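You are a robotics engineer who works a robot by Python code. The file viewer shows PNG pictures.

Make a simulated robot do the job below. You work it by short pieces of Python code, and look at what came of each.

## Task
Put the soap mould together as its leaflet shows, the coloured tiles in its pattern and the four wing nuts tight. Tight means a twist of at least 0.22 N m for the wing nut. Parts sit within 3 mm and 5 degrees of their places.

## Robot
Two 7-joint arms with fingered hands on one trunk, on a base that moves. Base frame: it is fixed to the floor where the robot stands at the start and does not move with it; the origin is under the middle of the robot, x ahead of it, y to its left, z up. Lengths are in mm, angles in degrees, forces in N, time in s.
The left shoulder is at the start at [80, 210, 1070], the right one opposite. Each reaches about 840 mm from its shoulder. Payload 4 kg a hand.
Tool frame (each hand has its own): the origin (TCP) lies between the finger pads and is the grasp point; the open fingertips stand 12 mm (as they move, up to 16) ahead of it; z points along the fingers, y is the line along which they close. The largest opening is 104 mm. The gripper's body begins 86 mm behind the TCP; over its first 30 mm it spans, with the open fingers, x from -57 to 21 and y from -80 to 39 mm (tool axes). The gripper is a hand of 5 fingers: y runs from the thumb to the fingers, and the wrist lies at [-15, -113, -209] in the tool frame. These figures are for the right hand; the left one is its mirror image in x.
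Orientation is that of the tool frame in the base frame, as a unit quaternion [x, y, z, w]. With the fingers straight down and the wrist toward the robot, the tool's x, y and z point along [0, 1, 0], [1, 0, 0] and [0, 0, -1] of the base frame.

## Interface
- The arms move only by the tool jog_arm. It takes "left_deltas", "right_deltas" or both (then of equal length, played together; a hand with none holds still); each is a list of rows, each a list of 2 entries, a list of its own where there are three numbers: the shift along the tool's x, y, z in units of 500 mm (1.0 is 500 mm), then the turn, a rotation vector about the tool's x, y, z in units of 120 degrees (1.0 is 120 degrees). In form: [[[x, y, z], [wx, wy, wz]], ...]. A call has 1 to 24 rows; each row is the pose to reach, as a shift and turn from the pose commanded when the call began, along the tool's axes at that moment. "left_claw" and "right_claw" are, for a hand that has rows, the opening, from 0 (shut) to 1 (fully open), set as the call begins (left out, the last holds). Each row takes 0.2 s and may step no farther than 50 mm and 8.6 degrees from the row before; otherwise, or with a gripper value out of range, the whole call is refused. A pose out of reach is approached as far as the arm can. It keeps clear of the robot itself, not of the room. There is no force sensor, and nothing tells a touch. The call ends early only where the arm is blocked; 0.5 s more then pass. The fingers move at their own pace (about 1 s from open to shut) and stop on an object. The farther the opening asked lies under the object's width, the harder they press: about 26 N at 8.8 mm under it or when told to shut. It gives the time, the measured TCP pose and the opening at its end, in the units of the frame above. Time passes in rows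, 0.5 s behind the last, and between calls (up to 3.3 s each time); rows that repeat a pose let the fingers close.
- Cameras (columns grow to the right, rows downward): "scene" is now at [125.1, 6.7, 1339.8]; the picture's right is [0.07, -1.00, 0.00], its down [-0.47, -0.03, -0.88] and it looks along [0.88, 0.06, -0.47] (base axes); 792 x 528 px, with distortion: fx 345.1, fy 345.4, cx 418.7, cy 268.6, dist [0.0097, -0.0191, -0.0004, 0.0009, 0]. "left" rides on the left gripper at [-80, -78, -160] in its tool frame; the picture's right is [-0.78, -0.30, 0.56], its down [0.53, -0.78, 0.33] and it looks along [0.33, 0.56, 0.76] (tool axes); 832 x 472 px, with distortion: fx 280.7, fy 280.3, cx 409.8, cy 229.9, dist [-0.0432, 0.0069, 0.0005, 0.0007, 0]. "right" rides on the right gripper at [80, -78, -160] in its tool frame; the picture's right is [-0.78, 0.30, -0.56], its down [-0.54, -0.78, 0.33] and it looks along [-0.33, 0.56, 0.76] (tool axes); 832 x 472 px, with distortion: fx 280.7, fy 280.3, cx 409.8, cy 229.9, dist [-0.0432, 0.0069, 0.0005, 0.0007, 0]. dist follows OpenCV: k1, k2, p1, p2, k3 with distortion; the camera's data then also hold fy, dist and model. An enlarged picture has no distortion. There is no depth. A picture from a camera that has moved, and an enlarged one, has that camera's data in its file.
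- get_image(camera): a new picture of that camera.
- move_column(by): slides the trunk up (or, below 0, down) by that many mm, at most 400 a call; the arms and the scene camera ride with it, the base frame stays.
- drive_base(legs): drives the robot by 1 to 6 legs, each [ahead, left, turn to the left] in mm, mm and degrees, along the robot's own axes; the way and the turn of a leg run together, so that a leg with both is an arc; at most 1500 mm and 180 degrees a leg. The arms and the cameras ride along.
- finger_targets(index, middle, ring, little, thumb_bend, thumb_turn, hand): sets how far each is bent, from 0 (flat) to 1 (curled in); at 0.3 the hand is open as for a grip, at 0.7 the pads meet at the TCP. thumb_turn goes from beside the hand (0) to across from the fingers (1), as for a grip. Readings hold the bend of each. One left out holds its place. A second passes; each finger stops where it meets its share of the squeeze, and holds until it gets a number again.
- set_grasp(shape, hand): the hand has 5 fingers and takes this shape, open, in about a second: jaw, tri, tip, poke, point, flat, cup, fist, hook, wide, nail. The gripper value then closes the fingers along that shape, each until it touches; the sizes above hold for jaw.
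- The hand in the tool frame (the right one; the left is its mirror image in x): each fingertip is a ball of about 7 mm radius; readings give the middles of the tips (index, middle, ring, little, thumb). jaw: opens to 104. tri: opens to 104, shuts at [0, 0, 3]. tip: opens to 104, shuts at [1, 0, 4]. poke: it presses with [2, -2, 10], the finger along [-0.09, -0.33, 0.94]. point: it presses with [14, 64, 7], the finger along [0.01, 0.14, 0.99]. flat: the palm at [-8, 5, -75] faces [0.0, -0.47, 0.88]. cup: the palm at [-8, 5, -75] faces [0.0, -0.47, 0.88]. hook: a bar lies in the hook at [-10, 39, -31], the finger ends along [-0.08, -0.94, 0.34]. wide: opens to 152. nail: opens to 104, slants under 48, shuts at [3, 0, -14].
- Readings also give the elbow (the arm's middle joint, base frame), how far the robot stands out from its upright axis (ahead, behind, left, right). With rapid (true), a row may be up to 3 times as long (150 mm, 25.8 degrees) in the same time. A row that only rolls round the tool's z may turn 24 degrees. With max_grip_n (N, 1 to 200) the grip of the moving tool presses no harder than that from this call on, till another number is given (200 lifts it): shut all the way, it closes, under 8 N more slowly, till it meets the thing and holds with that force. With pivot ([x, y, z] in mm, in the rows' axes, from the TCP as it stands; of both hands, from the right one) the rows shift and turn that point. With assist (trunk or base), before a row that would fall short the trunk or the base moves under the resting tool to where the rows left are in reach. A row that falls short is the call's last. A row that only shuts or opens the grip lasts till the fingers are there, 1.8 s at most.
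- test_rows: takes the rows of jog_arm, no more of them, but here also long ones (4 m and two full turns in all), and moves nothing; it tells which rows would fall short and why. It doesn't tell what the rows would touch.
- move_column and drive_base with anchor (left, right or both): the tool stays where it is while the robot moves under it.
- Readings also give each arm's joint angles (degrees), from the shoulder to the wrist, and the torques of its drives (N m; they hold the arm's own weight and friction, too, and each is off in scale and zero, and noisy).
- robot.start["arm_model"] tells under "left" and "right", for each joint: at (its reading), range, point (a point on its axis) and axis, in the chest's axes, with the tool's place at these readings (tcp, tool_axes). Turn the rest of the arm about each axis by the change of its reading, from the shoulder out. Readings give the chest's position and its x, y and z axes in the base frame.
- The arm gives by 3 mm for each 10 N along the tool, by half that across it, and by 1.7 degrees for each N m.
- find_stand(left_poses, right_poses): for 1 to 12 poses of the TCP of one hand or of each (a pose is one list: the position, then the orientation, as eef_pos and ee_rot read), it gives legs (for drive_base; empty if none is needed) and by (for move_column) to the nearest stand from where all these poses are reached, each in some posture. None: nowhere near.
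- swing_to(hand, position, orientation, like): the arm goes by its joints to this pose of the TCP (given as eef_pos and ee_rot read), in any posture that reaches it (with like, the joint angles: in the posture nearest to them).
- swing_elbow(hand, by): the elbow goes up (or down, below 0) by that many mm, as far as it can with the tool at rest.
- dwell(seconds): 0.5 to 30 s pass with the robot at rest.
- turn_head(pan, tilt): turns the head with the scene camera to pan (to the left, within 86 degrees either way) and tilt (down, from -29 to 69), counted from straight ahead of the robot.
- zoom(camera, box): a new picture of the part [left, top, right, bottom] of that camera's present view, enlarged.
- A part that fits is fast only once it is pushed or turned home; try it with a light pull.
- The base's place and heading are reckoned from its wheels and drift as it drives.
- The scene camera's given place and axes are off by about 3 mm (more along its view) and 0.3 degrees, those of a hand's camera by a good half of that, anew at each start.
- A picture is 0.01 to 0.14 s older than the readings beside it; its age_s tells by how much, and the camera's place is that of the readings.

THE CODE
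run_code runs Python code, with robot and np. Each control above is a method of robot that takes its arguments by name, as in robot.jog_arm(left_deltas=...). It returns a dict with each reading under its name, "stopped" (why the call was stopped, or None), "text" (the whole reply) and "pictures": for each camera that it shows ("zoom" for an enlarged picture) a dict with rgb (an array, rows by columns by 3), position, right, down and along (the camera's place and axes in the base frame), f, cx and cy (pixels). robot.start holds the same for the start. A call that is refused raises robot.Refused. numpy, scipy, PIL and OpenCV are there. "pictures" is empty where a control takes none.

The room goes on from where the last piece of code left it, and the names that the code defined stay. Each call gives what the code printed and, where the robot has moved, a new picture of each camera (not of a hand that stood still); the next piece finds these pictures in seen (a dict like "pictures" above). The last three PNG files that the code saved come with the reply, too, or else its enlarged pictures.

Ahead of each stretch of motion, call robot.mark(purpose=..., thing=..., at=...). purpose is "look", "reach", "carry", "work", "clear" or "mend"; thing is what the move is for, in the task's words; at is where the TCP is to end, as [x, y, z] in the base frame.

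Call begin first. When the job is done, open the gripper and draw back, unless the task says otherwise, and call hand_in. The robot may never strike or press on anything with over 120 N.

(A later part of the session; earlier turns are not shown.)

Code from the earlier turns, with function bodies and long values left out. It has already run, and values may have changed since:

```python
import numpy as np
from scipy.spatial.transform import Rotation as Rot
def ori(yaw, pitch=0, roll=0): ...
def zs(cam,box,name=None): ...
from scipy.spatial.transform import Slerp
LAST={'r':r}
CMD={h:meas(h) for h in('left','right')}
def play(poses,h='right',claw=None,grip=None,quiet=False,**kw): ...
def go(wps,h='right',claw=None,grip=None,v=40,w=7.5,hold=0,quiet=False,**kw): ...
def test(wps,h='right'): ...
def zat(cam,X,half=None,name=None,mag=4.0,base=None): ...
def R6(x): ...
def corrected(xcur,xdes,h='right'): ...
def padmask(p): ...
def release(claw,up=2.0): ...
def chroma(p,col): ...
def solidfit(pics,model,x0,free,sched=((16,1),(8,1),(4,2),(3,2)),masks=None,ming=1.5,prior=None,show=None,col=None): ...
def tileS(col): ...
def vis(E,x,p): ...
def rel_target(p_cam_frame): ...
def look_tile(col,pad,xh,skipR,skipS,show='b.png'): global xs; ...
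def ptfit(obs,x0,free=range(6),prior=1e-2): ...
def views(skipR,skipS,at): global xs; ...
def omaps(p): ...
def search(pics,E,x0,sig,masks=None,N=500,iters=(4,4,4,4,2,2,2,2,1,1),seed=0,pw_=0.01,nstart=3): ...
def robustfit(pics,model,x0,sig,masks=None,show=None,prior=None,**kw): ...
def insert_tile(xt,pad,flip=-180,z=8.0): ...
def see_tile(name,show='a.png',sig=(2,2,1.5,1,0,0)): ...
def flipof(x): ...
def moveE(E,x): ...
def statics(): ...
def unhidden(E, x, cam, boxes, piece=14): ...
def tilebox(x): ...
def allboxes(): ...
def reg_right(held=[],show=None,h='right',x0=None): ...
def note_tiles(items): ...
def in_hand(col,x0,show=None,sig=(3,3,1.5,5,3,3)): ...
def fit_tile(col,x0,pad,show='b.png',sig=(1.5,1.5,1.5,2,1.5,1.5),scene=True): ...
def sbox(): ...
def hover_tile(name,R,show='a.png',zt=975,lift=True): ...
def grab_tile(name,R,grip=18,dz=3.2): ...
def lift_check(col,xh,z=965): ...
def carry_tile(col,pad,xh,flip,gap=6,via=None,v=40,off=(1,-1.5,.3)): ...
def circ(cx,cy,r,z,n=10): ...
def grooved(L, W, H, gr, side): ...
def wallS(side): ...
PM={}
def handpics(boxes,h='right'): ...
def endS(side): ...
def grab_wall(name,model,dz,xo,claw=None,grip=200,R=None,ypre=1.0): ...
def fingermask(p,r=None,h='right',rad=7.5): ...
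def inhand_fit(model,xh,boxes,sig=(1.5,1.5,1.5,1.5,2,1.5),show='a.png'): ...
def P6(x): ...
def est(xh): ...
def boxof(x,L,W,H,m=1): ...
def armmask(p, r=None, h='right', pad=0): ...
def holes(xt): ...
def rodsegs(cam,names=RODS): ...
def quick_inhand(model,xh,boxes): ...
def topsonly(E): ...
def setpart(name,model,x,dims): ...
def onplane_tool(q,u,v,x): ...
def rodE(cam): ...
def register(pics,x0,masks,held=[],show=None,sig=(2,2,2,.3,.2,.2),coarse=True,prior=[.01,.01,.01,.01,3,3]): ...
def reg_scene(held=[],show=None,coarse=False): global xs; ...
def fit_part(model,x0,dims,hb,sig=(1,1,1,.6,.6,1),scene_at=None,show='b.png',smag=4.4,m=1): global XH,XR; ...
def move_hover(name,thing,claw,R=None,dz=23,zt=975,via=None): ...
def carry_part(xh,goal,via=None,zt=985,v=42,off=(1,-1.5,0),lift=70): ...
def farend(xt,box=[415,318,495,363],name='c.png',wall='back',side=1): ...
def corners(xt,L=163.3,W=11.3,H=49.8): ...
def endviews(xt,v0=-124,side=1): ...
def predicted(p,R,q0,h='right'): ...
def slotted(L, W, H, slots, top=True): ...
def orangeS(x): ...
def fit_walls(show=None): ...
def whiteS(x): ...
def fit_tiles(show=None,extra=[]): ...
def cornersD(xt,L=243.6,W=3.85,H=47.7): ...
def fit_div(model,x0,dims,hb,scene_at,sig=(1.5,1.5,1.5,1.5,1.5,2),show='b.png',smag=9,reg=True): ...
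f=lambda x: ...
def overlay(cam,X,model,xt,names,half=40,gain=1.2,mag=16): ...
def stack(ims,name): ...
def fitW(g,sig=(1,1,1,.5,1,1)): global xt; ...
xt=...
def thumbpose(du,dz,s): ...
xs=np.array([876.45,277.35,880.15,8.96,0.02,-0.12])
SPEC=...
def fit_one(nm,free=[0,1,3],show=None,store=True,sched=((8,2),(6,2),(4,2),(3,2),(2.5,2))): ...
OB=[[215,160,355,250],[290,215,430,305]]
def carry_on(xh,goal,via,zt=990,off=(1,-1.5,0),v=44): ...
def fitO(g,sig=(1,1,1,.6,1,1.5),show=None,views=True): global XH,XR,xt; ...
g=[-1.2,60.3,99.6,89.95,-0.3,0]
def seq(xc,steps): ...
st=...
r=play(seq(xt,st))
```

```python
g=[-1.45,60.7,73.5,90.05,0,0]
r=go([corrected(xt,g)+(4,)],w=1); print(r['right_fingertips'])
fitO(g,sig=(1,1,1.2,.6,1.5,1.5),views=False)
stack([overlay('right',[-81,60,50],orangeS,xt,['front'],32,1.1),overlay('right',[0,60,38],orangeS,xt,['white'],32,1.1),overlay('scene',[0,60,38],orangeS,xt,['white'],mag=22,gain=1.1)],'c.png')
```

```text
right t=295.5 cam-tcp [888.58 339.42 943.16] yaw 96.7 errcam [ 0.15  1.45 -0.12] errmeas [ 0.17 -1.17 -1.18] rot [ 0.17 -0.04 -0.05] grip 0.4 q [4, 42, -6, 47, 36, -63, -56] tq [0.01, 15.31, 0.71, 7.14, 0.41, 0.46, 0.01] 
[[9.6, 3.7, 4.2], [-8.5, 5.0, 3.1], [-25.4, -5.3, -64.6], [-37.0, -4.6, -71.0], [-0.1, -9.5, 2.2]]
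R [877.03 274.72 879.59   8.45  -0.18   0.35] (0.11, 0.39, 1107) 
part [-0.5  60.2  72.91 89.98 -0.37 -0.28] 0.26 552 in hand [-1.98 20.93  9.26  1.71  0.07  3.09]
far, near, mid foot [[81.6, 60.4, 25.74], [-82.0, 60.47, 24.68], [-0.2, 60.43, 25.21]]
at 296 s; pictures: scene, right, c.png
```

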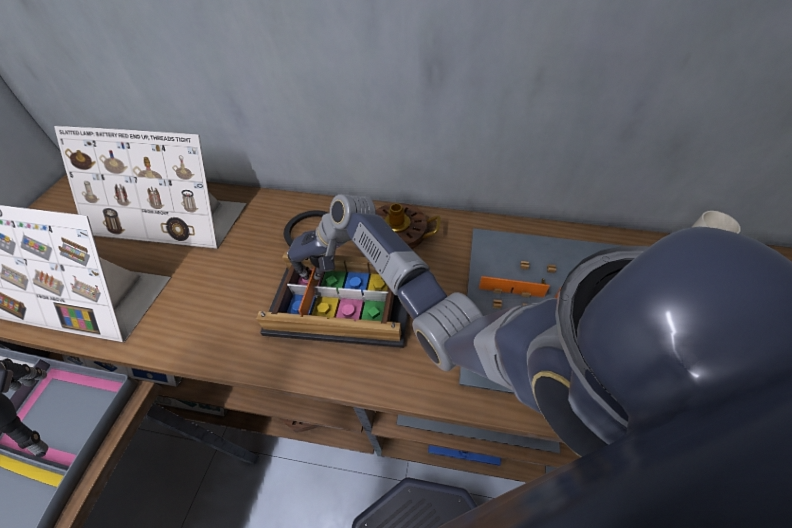

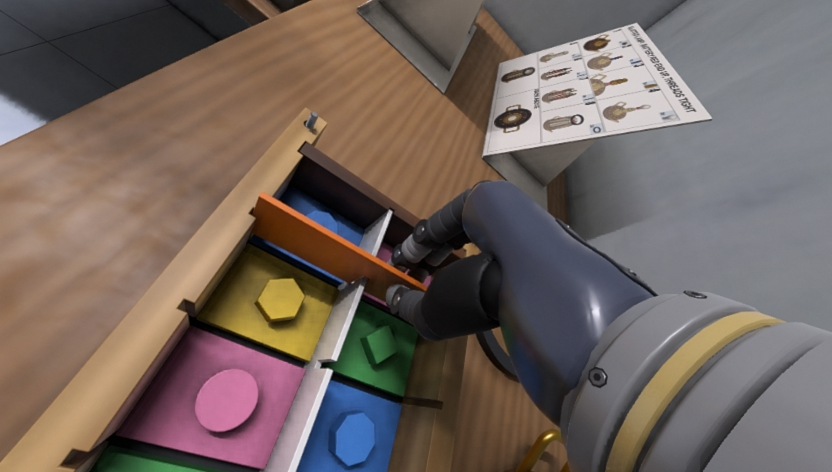

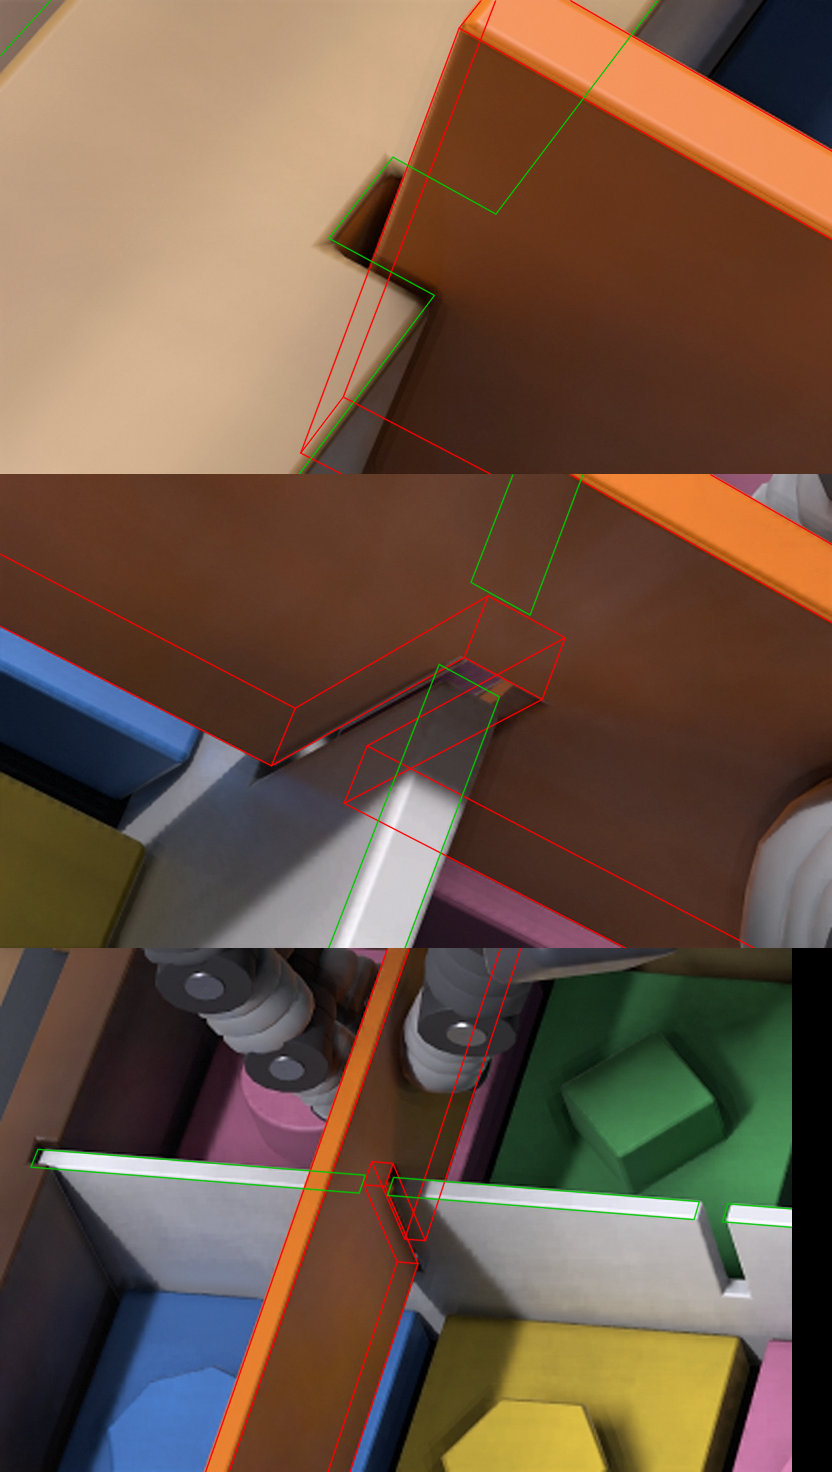

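```python
st=[[-.4,0,-.4,0,.1,0],[-.6,0,-1.3,0,.15,0],[-.6,0,-2.5,0,.2,0],[-.6,0,-3.8,0,.2,0],[-.6,0,-5.5,0,.2,0]]
r=play(seq(xt,st)); print(r['right_fingertips'])
fitO(xt+st[-1],sig=(1,1,1.5,.6,1.5,1.5),views=False)
stack([overlay('right',[-81,60,50],orangeS,xt,['front'],32,1.1),overlay('right',[0,60,38],orangeS,xt,['white'],32,1.3)],'c.png')
```

```text
right t=296.8 cam-tcp [886.79 339.61 936.73] yaw 96.8 errcam [-1.02  1.73 -0.98] errmeas [-0.31 -0.18 -1.51] rot [-0.03  0.13  0.04] grip 0.4 q [4, 42, -6, 46, 36, -62, -56] tq [-0.38, 16.22, 1.12, 6.49, 0.55, 0.44, 0.02] 
[[9.6, 3.7, 4.2], [-8.5, 5.0, 3.1], [-25.4, -5.3, -64.6], [-37.0, -4.6, -71.0], [-0.1, -9.5, 2.2]]
R [876.83 274.58 878.27   8.57  -0.09   0.03] (0.11, 0.3, 1060) 
part [-1.5  60.97 67.72 90.08 -0.1   0.73] 0.26 533 in hand [-1.91 21.01  9.13  1.84 -0.37  3.82]
far, near, mid foot [[80.39, 60.49, 20.16], [-83.21, 60.24, 19.88], [-1.41, 60.36, 20.02]]
at 297 s; pictures: scene, right, c.png
```

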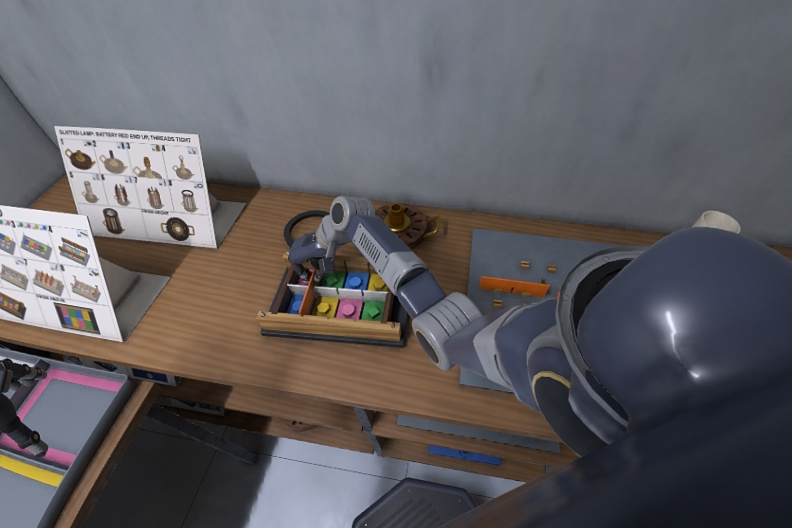

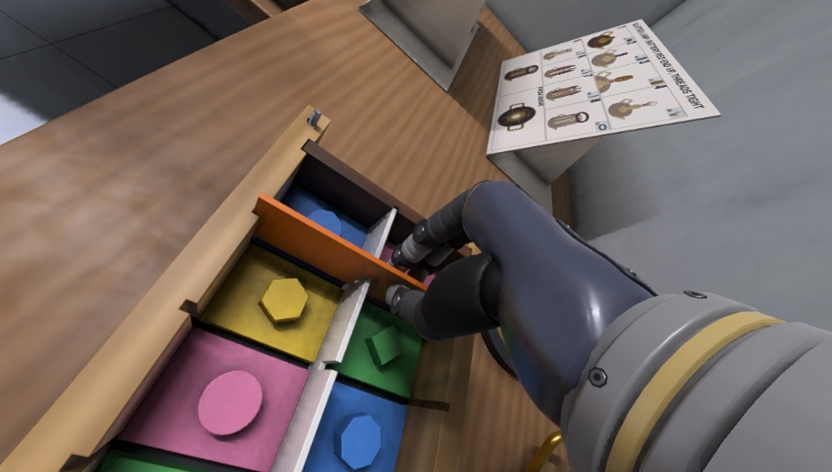

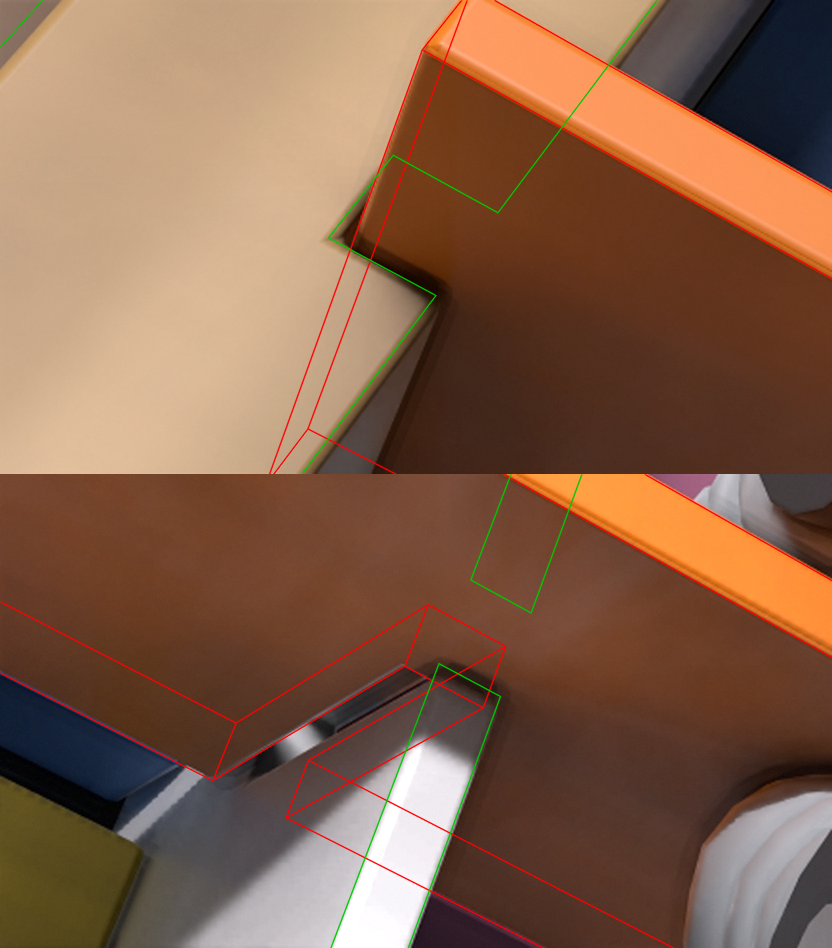

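```python
g1=[-1.2,60.25,61,90.05,0,0.3]; g2=[-1.2,60.2,53.5,90.05,0,0.3]
r=go([corrected(xt,g1)+(3.5,),corrected(xt,g2)+(2,)],w=1); print(r['right_fingertips'])
fitO(g2,sig=(1,1,2,.6,1.5,1.5),views=False,show='b.png')
```

```text
right t=298.3 cam-tcp [888.07 338.65 924.18] yaw 96.9 errcam [-0.12  1.44  0.72] errmeas [-0.8   0.49 -0.46] rot [-0.08  0.09  0.14] grip 0.4 q [4, 42, -6, 44, 38, -60, -58] tq [-0.3, 15.79, 0.89, 6.93, 0.56, 0.43, 0.03] 
[[9.6, 3.7, 4.2], [-8.5, 5.0, 3.1], [-25.4, -5.3, -64.6], [-37.0, -4.6, -71.0], [-0.1, -9.5, 2.2]]
R [877.35 273.65 878.95   8.6   -0.19   0.21] (0.1, 0.37, 1029) 
part [-1.21 60.5  55.2  89.18 -1.63 -1.26] 0.17 425 in hand [-2.06 21.34  9.73  0.9  -1.85  2.3 ]
far, near, mid foot [[81.93, 60.31, 9.86], [-81.59, 62.75, 5.19], [0.17, 61.53, 7.53]]
at 298 s; pictures: scene, right, b.png
```

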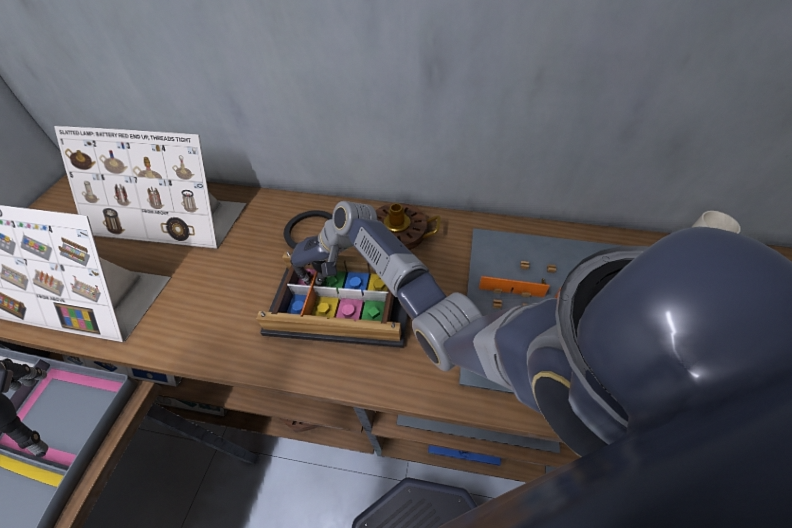

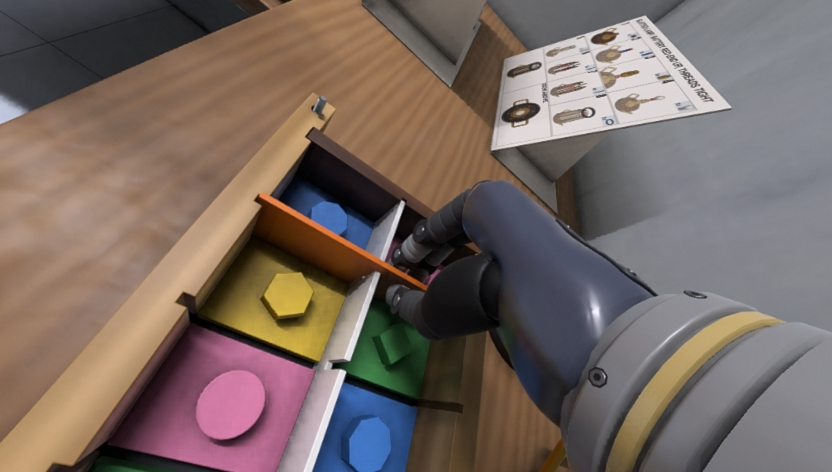

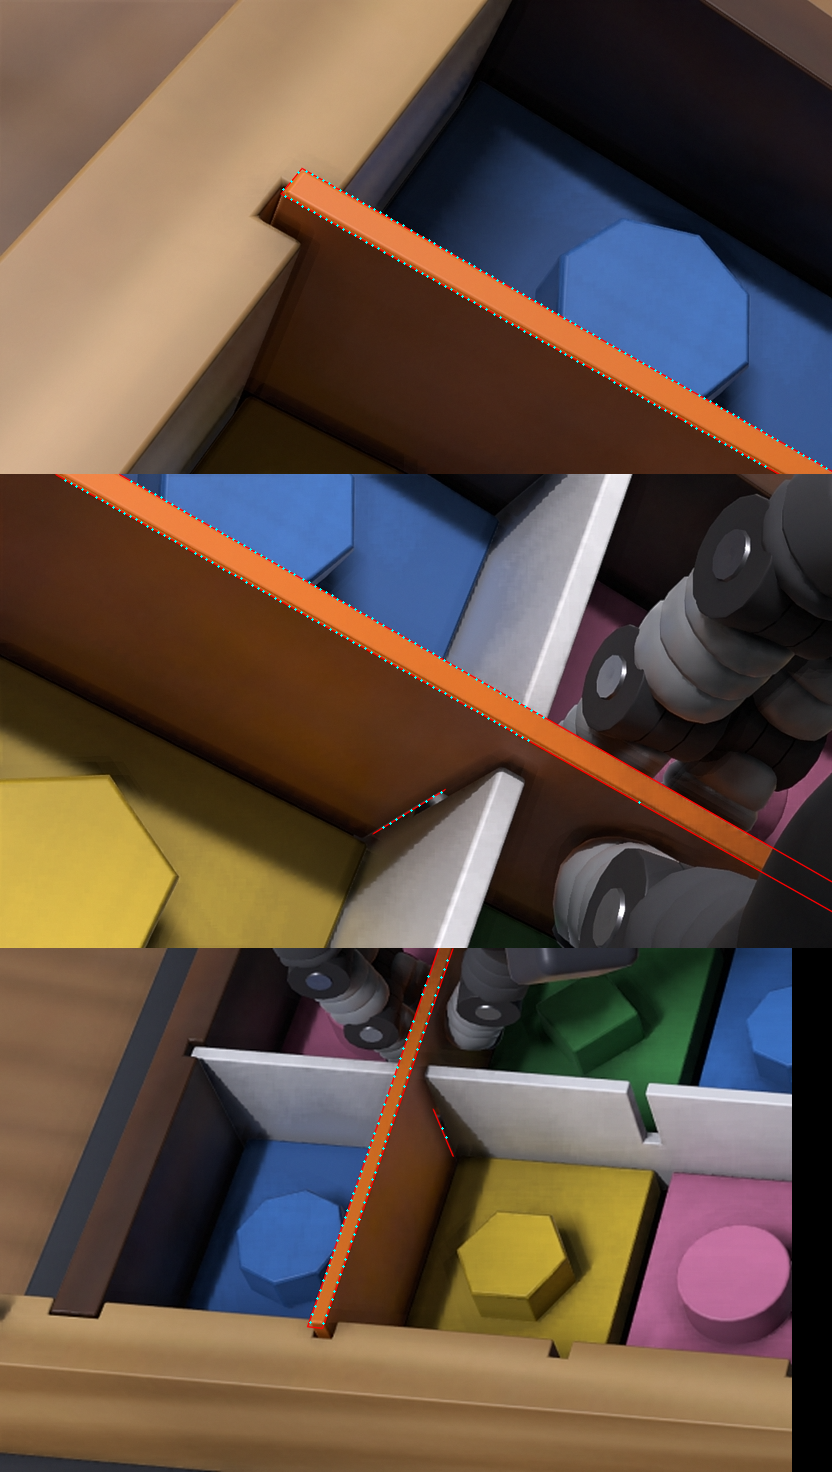

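```python
c,Rc=CMD['right']
r=go([(c+[0,0,-8.6],Rc,2.5)]); print(r['right_fingertips'])
XR,e=reg_right([boxof([0,60,48,90,0,0],164,4,48)],None); print(XR)
ims=[zs('right',[235,175,315,220])['rgb'],zs('right',[335,245,415,290])['rgb'],zat('scene',xs[:3]+R6(xs)@np.array([-40,60,45.]),mag=14)['rgb']]; stack(ims,'c.png')
```

```text
right t=299.5 cam-tcp [887.26 337.59 917.19] yaw 96.7 errcam [-0.94  0.38  2.33] errmeas [0.8  1.09 1.84] rot [0.03 0.07 0.  ] grip 0.0 q [4, 42, -5, 42, 38, -59, -59] tq [0.02, 13.74, 0.69, 6.05, 0.3, 0.18, 0.0] 
[[9.6, 3.7, 4.2], [-8.5, 5.0, 3.1], [-25.4, -5.3, -64.6], [-37.0, -4.6, -71.0], [0.1, -9.1, 3.5]]
[877.01 272.73 879.13   8.5   -0.22   0.16]
at 299 s; pictures: scene, right, c.png
```

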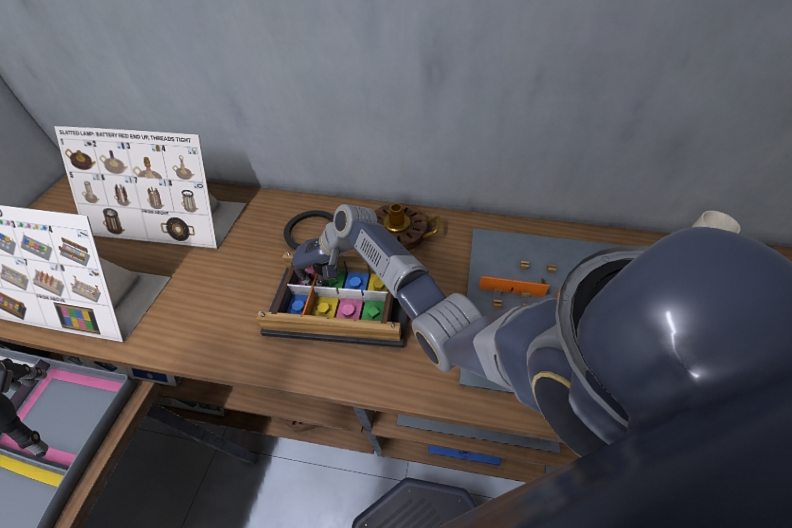

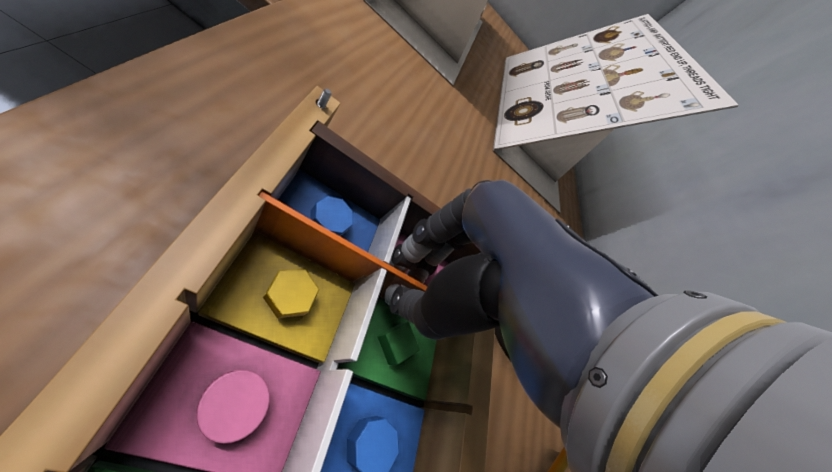

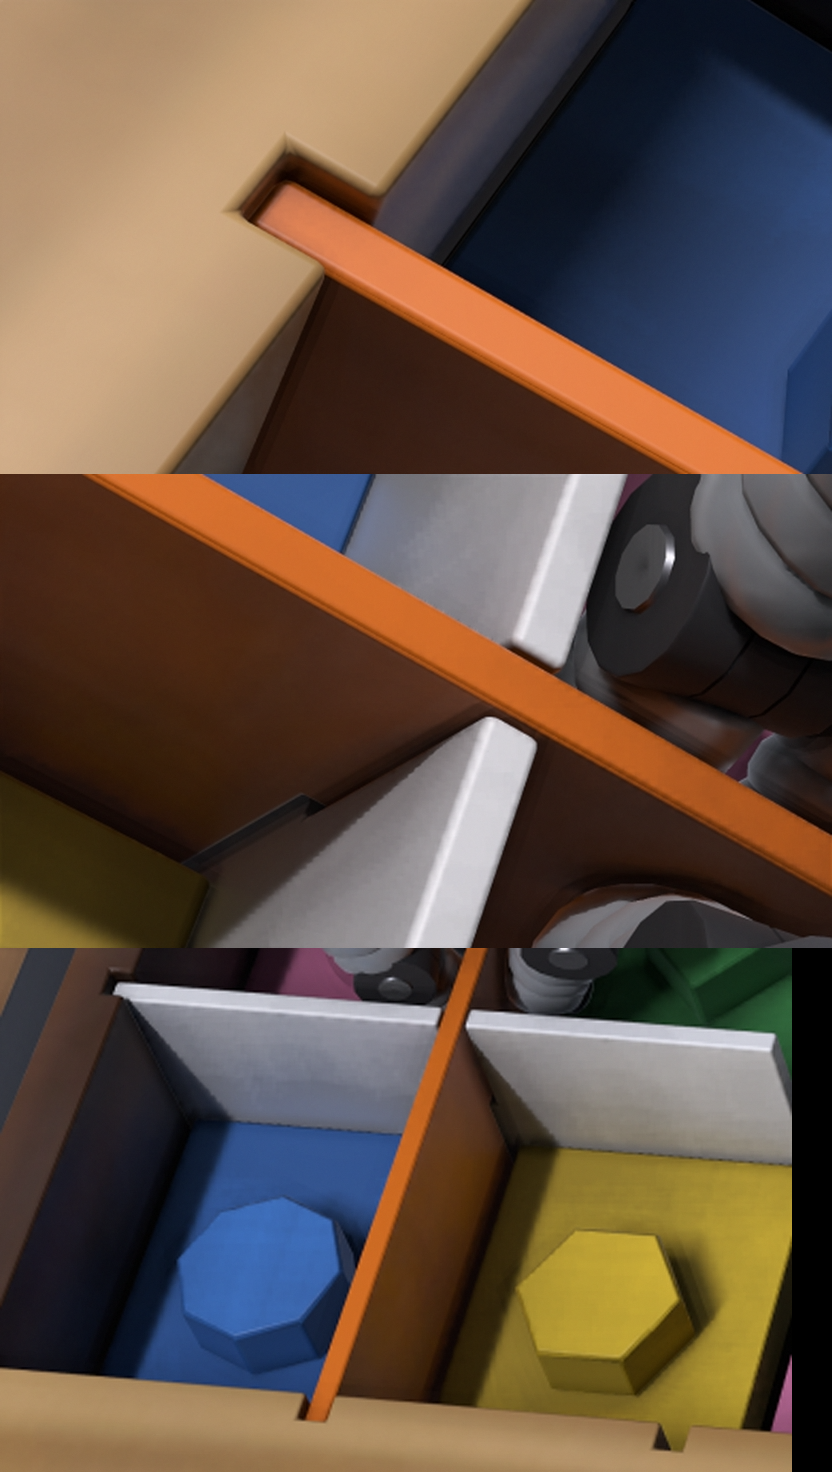

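```python
SPEC['o2']=(orangeS,(163.6,3.9,47.7)); setpart('o2',orangeS,[-1.2,60.3,47.7,90,0,0],(163.6,3.9,47.7))
def next_orange(name,via):
    robot.mark(purpose='clear',thing='cross divider',at=[round(v) for v in CMD['right'][0]+[0,0,35]])
    release(.18,up=2.2)
    x_=PM[name]; R=ori(x_[3]); p=np.r_[x_[:2],x_[2]+23]+R@[-21,2.3,0]+[.7,-2.5,0]; c,Rc=CMD['right']; sl=Slerp([0,1],Rot.from_matrix([Rc,R]))
    robot.mark(purpose='reach',thing='cross divider',at=[round(p[0]),round(p[1]),907])
    w=[(c+[0,0,34],Rc,20),(np.r_[c[:2]+.04*(p-c)[:2],972],sl(.05).as_matrix()),(np.r_[via,978],sl(.55).as_matrix()),(np.r_[p[:2]+.05*(c-p)[:2],962],R),(p,R,20)]
    test(w); r=go(w,v=48,w=8.3,claw=.2)
    ps,ms=handpics([[235,185,375,275],[300,235,440,325]])
    xo,e=robustfit(ps,orangeS,PM[name],(2,2,1,1,0,0),ms,'a.png'); print(xo,e); PM[name]=xo
next_orange('o1',(935,80))
reg_scene([],'b.png'); print(xs)
for nm in ['back','front']: fit_one(nm)
fit_one('white',[0,1,3]); fit_one('o2',[0,1,3]); fit_tiles()
```

```text
every row is in reach
right fingertips at the last pose, as now bent (base frame): [[1020.0, -150.0, 932.0], [1022.0, -167.0, 932.0], [1009.0, -185.0, 1001.0], [1010.0, -197.0, 1006.0], [997.0, -161.0, 933.0]]
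right t=304.6 cam-tcp [1011.92 -159.15  936.23] yaw 4.6 errcam [-0.16  1.1  -1.07] errmeas [ 0.62 -0.05 -0.6 ] rot [-0.22  0.1   0.03] grip 20.8 q [38, 8, 22, 93, 6, -65, -16] tq [-0.25, 8.07, -0.42, 6.81, 0.0, 0.75, 0.04] 
[1007.92 -137.12  916.16    4.64   -0.     -0.  ] (np.float64(0.15), 0.46, 274)
[876.53 277.44 880.23   8.97   0.03  -0.27]
back [87.78 -0.01 50.   -0.02  0.    0.  ] 0.33 514
front [-88.95   0.27  50.     0.01   0.     0.  ] 0.51 608
white [-1.45  0.25 47.62  0.07  0.14  0.  ] 0.1 371
o2 [-2.08 60.5  47.7  89.95  0.    0.  ] 0.33 210
0 pink [39.95 89.85 -0.07] 0.19 80 was [40.2  89.46  0.01]
1 green [39.3  29.33  0.01] 0.39 123 was [39.49 29.5   0.08]
2 blue [ 39.86 -30.93   0.03] 0.41 134 was [ 40.07 -30.67   0.09]
3 yellow [ 39.8  -90.69   0.06] 0.22 98 was [ 40.02 -90.45   0.13]
7 green [-40.45 -90.71  -0.04] 0.21 121 was [-40.42 -90.51   0.07]
6 pink [-40.93 -30.26  -0.03] 0.46 126 was [-40.55 -30.11   0.05]
4 blue [-39.79  89.97  -0.08] 0.19 71 was [-40.22  89.54   0.02]
5 yellow [-40.84  29.41  -0.09] 0.56 147 was [-40.94  29.61  -0.03]
at 305 s; pictures: scene, right, a.png, b.png
```

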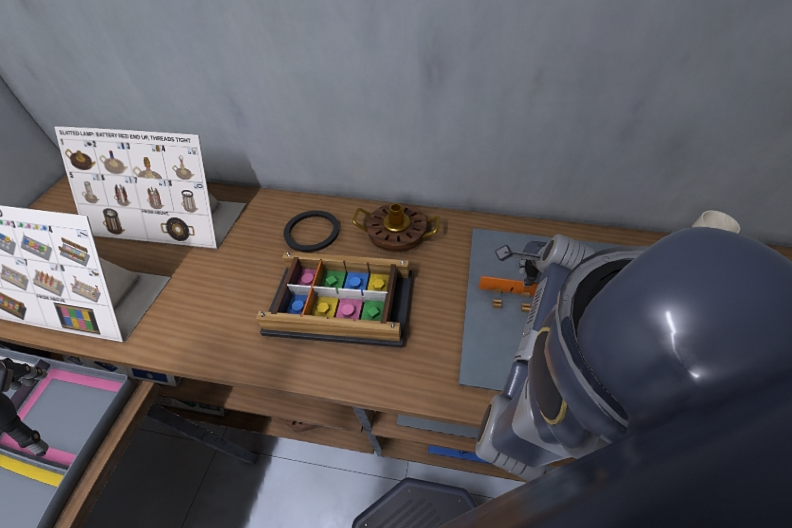

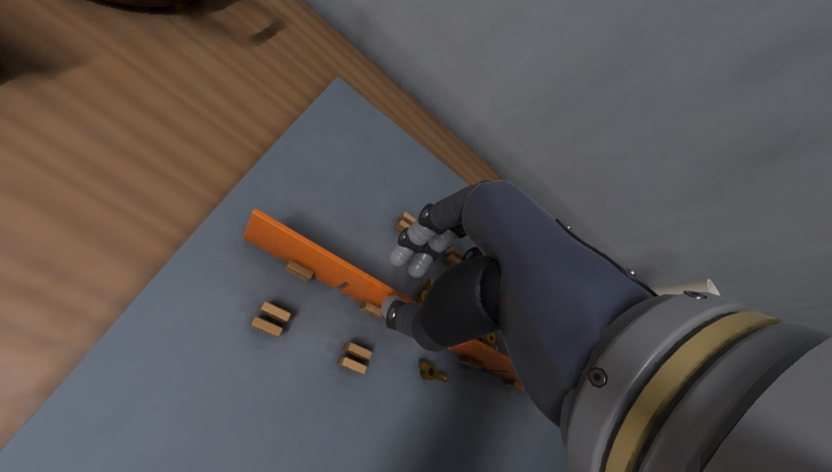

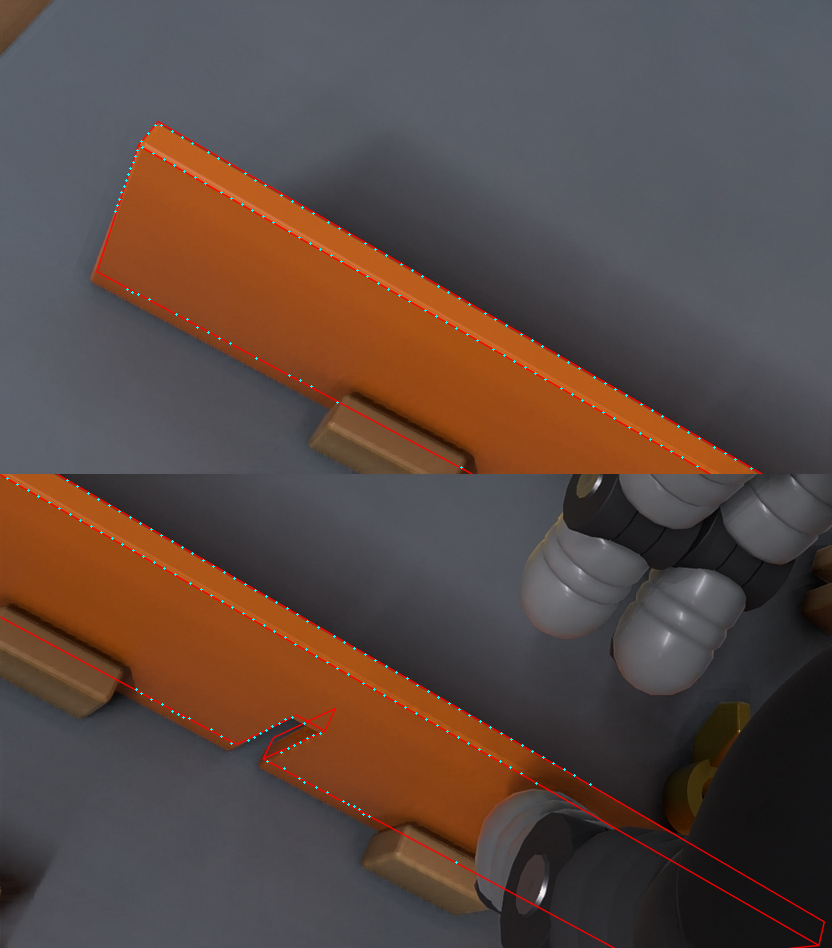

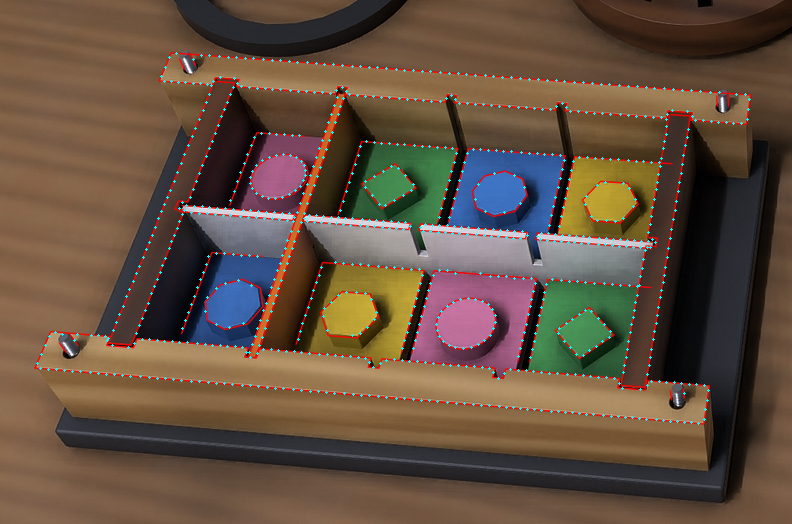

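```python
def grab_orange(name,goal):
    ps,ms=handpics([[235,185,375,275],[300,235,440,325]])
    x0=PM[name].copy(); x0[2]=914.3
    x1,sc=search(ps,orangeS(x0),x0,(2,2,.5,1,0,1.5),ms)
    xo,e,n=solidfit(ps,orangeS,x1,[0,1,2,3,5],sched=((10,1),(6,1),(4,2),(3,2)),masks=ms,show='b.png',prior=[.05,.05,3,.05,.2,.2]); print(xo,e,n); PM[name]=xo
    xh=grab_wall(name,orangeS,7.5,-21,grip=8,ypre=1.8)
    robot.mark(purpose='carry',thing='cross divider',at=[round(v) for v in P6([21,goal[1],40,0,0,0])[:3]])
    c,Rc=CMD['right']
    r=go([(c+[0,0,10],Rc,7),(c+[0,0,55],Rc,22),(c+[-4,10,80],Rc,22)]); print(r['right_fingertips'])
    return inhand_fit(orangeS,[-1.5,21,8.7,1,0,2],OB,sig=(1.5,1.5,1.5,3,3,5))
goal=[-1.1,0.15,104,90,0,0]
xh=grab_orange('o1',goal)
```

```text
[1008.72 -136.86  914.25    4.69   -0.      2.15] 0.14 338
right t=305.5 cam-tcp [1011.97 -157.4   907.68] yaw 4.5 errcam [-0.42  1.34 -0.15] errmeas [-0.49 -0.06 -0.92] rot [-0.15  0.15 -0.15] grip 20.8 q [37, 7, 22, 89, 7, -60, -16] tq [-0.13, 7.63, -0.23, 6.58, 0.13, 0.75, 0.02] 
right t=306.8 cam-tcp [1011.91 -157.44  907.72] yaw 4.5 errcam [-0.48  1.3  -0.11] errmeas [-0.59 -0.06 -0.82] rot [-0.14  0.12 -0.19] grip 0.6 q [37, 7, 22, 89, 7, -60, -16] tq [-0.15, 7.79, -0.31, 6.65, 0.06, 0.81, 0.04] 
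[[8.8, 6.2, 4.0], [-10.0, 7.4, 3.5], [-25.9, -7.3, -56.3], [-36.9, -7.5, -62.9], [-0.4, -10.0, 3.0]] [-1.64 20.72  6.62  0.16  0.14  1.99]
right t=308.4 cam-tcp [1007.85 -148.16  987.79] yaw 4.4 errcam [-0.53  0.59 -0.03] errmeas [-1.69  1.54 -0.52] rot [-0.23  0.   -0.24] grip 0.6 q [36, 11, 21, 101, 4, -75, -13] tq [-0.27, 9.0, -0.21, 6.16, 0.02, 0.66, 0.04] 
[[8.8, 6.2, 4.0], [-9.2, 6.1, 4.4], [-25.1, -5.0, -65.9], [-37.5, -5.3, -71.4], [0.1, -8.1, 2.7]]
in hand [-0.1  20.63  7.39  0.22 -0.4   4.44] (np.float64(0.24), 0.09, 388)
at 308 s; pictures: scene, right, b.png, a.png
```

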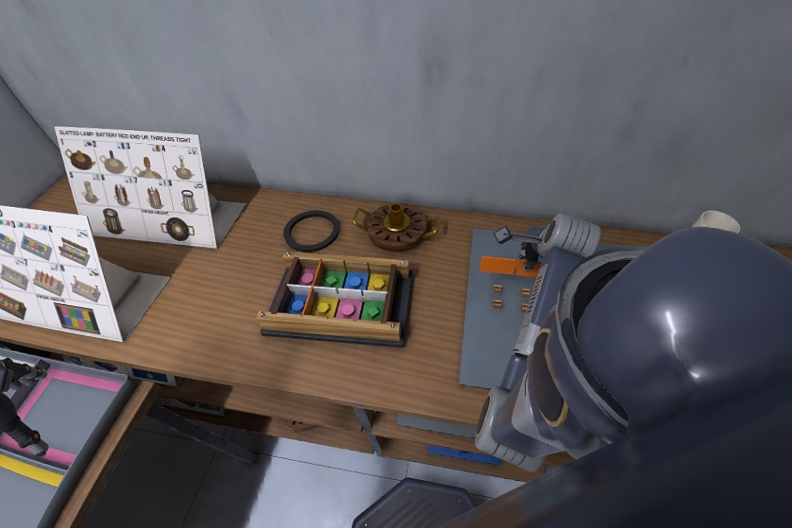

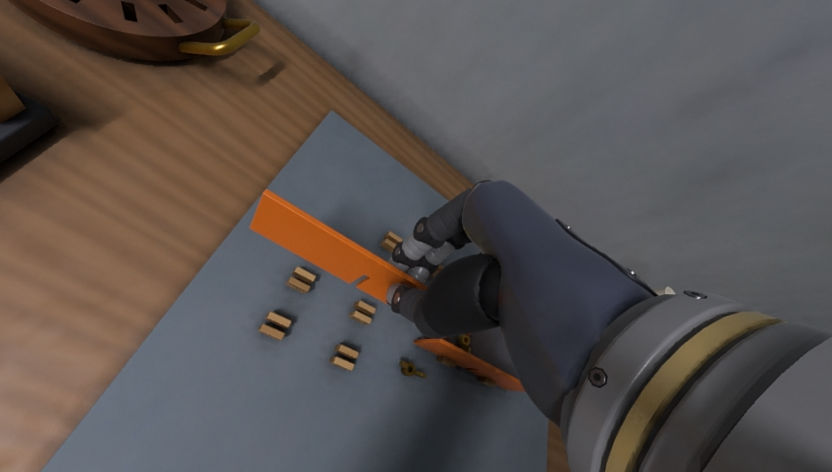

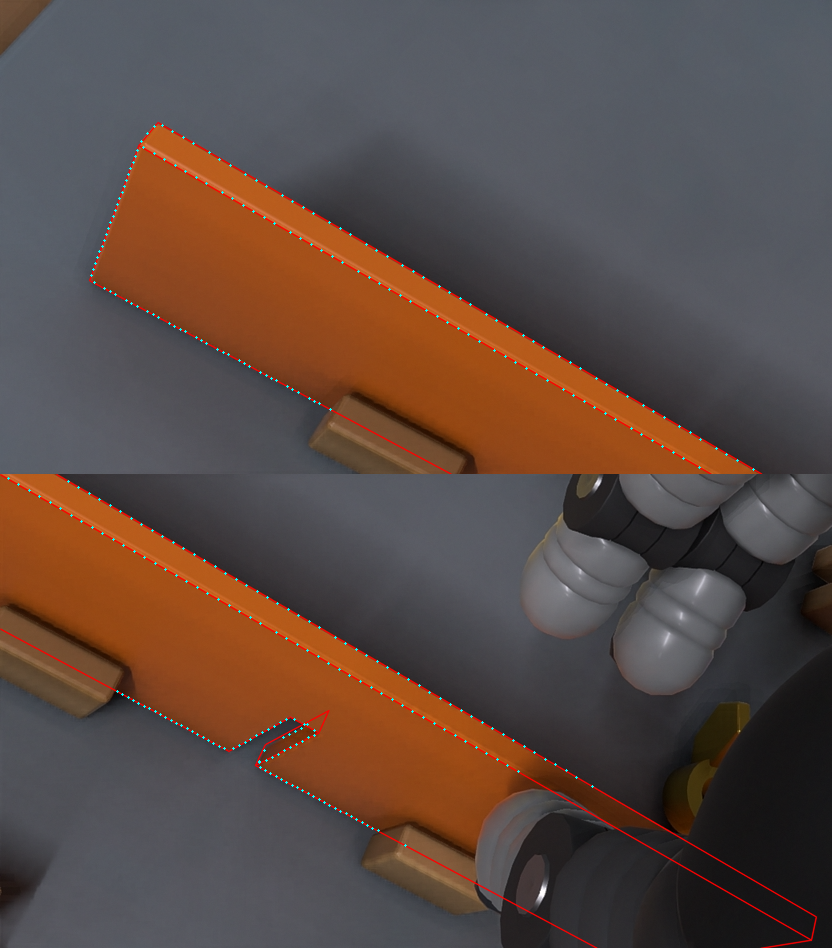

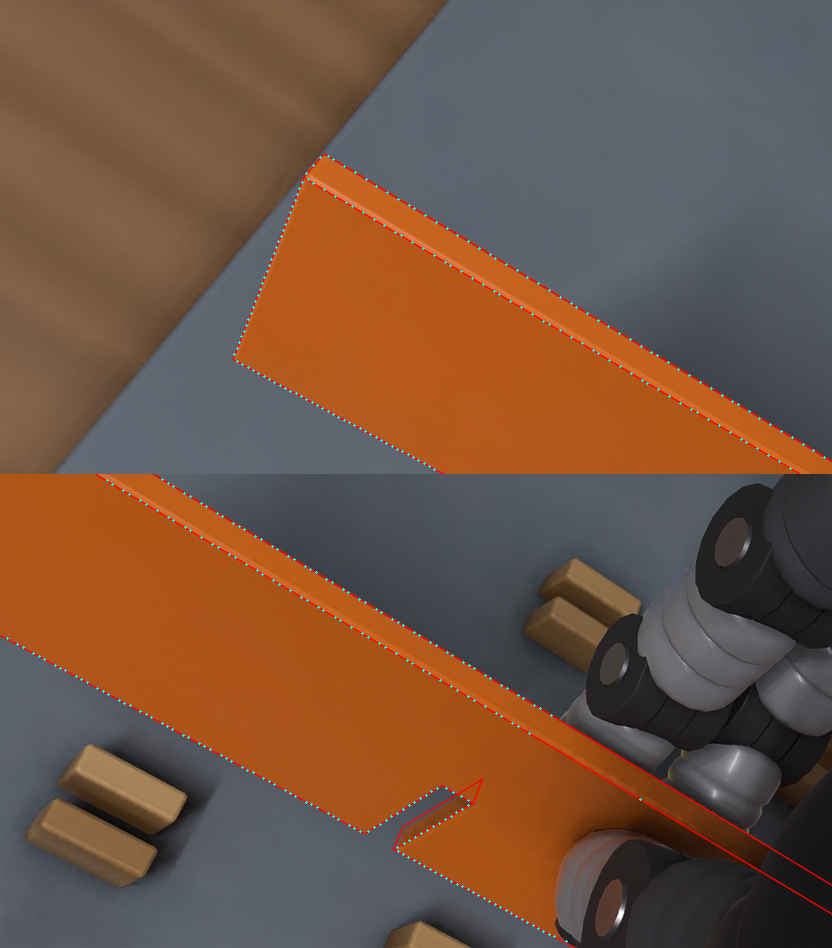

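```python
goal=[-1.2,0.2,101.5,90,0,0]
r=carry_on(xh,goal,(935,60),off=(0.3,-0.5,0))
fitO(goal,(2,2,1.5,1.5,1.5,2))
```

```text
every row is in reach
right fingertips at the last pose, as now bent (base frame): [[886.0, 281.0, 969.0], [904.0, 284.0, 969.0], [923.0, 270.0, 1037.0], [935.0, 272.0, 1042.0], [897.0, 269.0, 968.0]]
right t=312.9 cam-tcp [898.19 276.34 973.73] yaw 98.4 errcam [1.44 0.37 0.94] errmeas [-0.15 -1.87 -0.79] rot [ 0.09 -0.12  0.05] grip 0.1 q [10, 34, -3, 64, 37, -76, -59] tq [-0.16, 14.65, 0.75, 6.66, 0.6, 0.33, 0.04] 
[[7.8, 4.6, 4.2], [-9.2, 6.1, 4.4], [-25.5, -3.7, -64.8], [-37.5, -5.3, -71.4], [-1.1, -8.4, 3.5]]
R [879.16 274.84 879.43   8.6    0.15  -0.1 ] (0.22, 0.27, 1169) 
part [ -0.8   -4.45 101.39  95.35   0.01  -0.56] 0.2 562 in hand [-2.86 20.04  7.22  5.56  0.05  3.82]
far, near, mid foot [[80.6, 3.63, 53.68], [-82.29, -11.61, 53.7], [-0.85, -3.99, 53.69]]
at 313 s; pictures: scene, right, c.png
```

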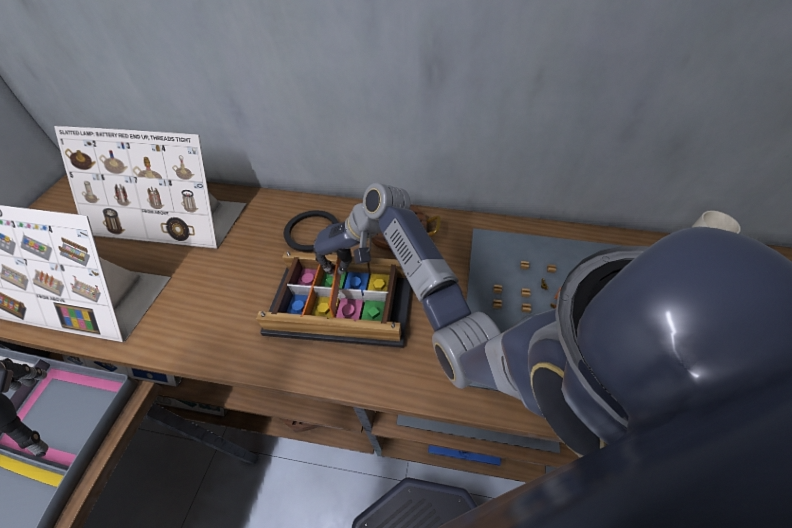

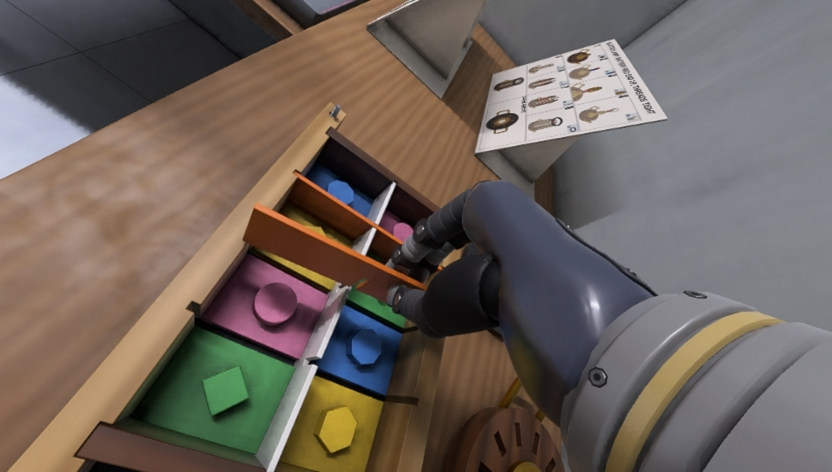

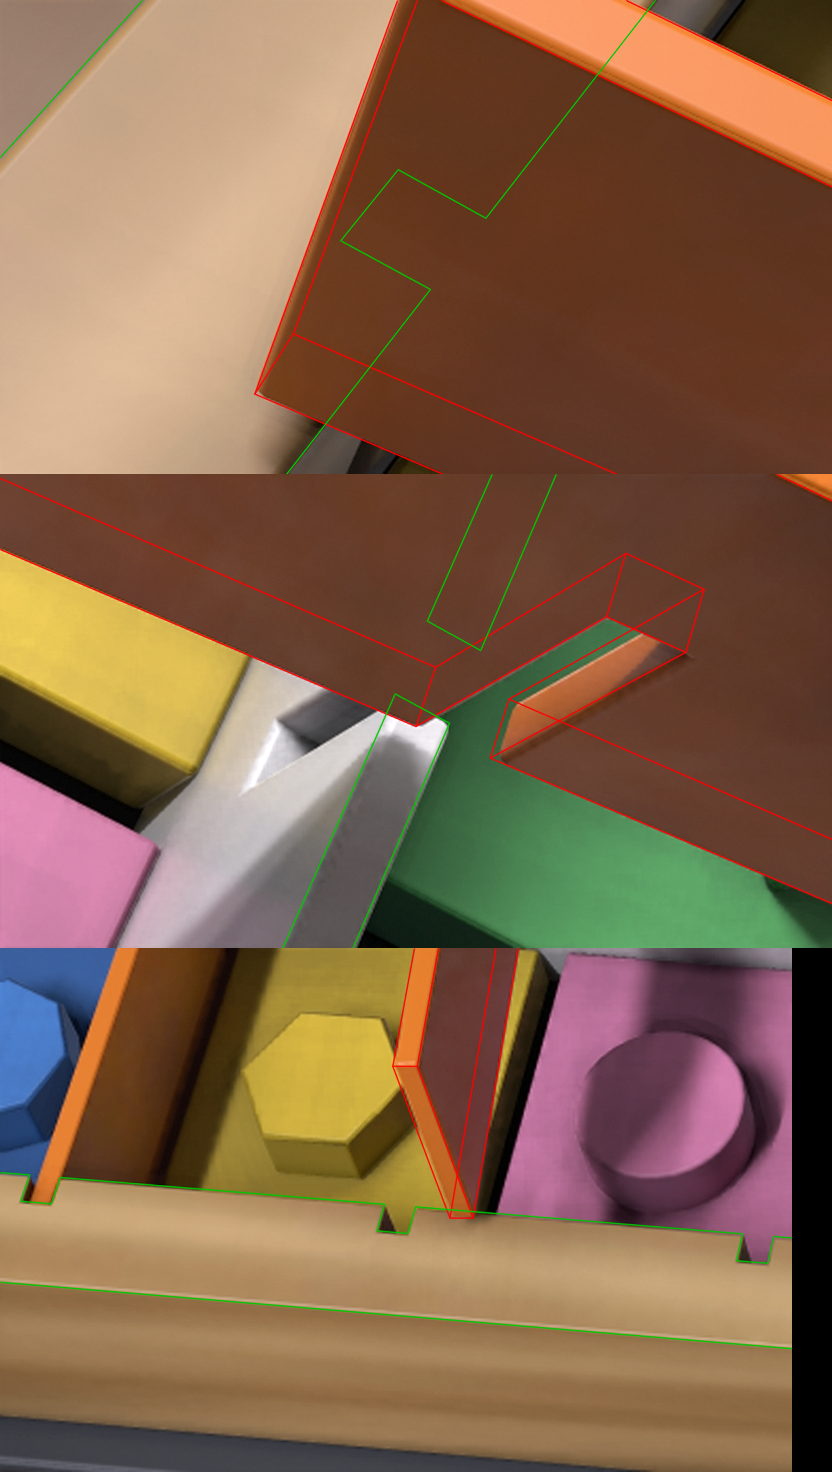

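```python
g=[-1.3,0.2,99.3,90,0,0]
r=go([corrected(xt,g)+(2,)],w=1.8); print(r['right_fingertips'])
fitO(g)
```

```text
right t=314.4 cam-tcp [895.21 279.87 970.24] yaw 93.1 errcam [-0.99  1.29 -0.45] errmeas [-0.3   0.32 -0.48] rot [-0.12 -0.13  0.08] grip 0.1 q [9, 33, -3, 66, 33, -73, -53] tq [-0.29, 13.79, 0.66, 6.68, 0.52, 0.51, 0.05] 
[[7.8, 4.6, 4.2], [-9.2, 6.1, 4.4], [-25.5, -3.7, -64.8], [-37.5, -5.3, -71.4], [-1.1, -8.4, 3.5]]
R [877.71 274.16 877.97   8.54   0.02  -0.17] (0.22, 0.25, 1161) 
part [-1.9   2.03 99.42 89.59  0.04  0.24] 0.23 572 in hand [-2.51 20.18  7.25  5.04 -0.03  3.99]
far, near, mid foot [[79.86, 1.23, 51.67], [-83.73, 2.41, 51.78], [-1.94, 1.82, 51.73]]
at 314 s; pictures: scene, right, c.png
```

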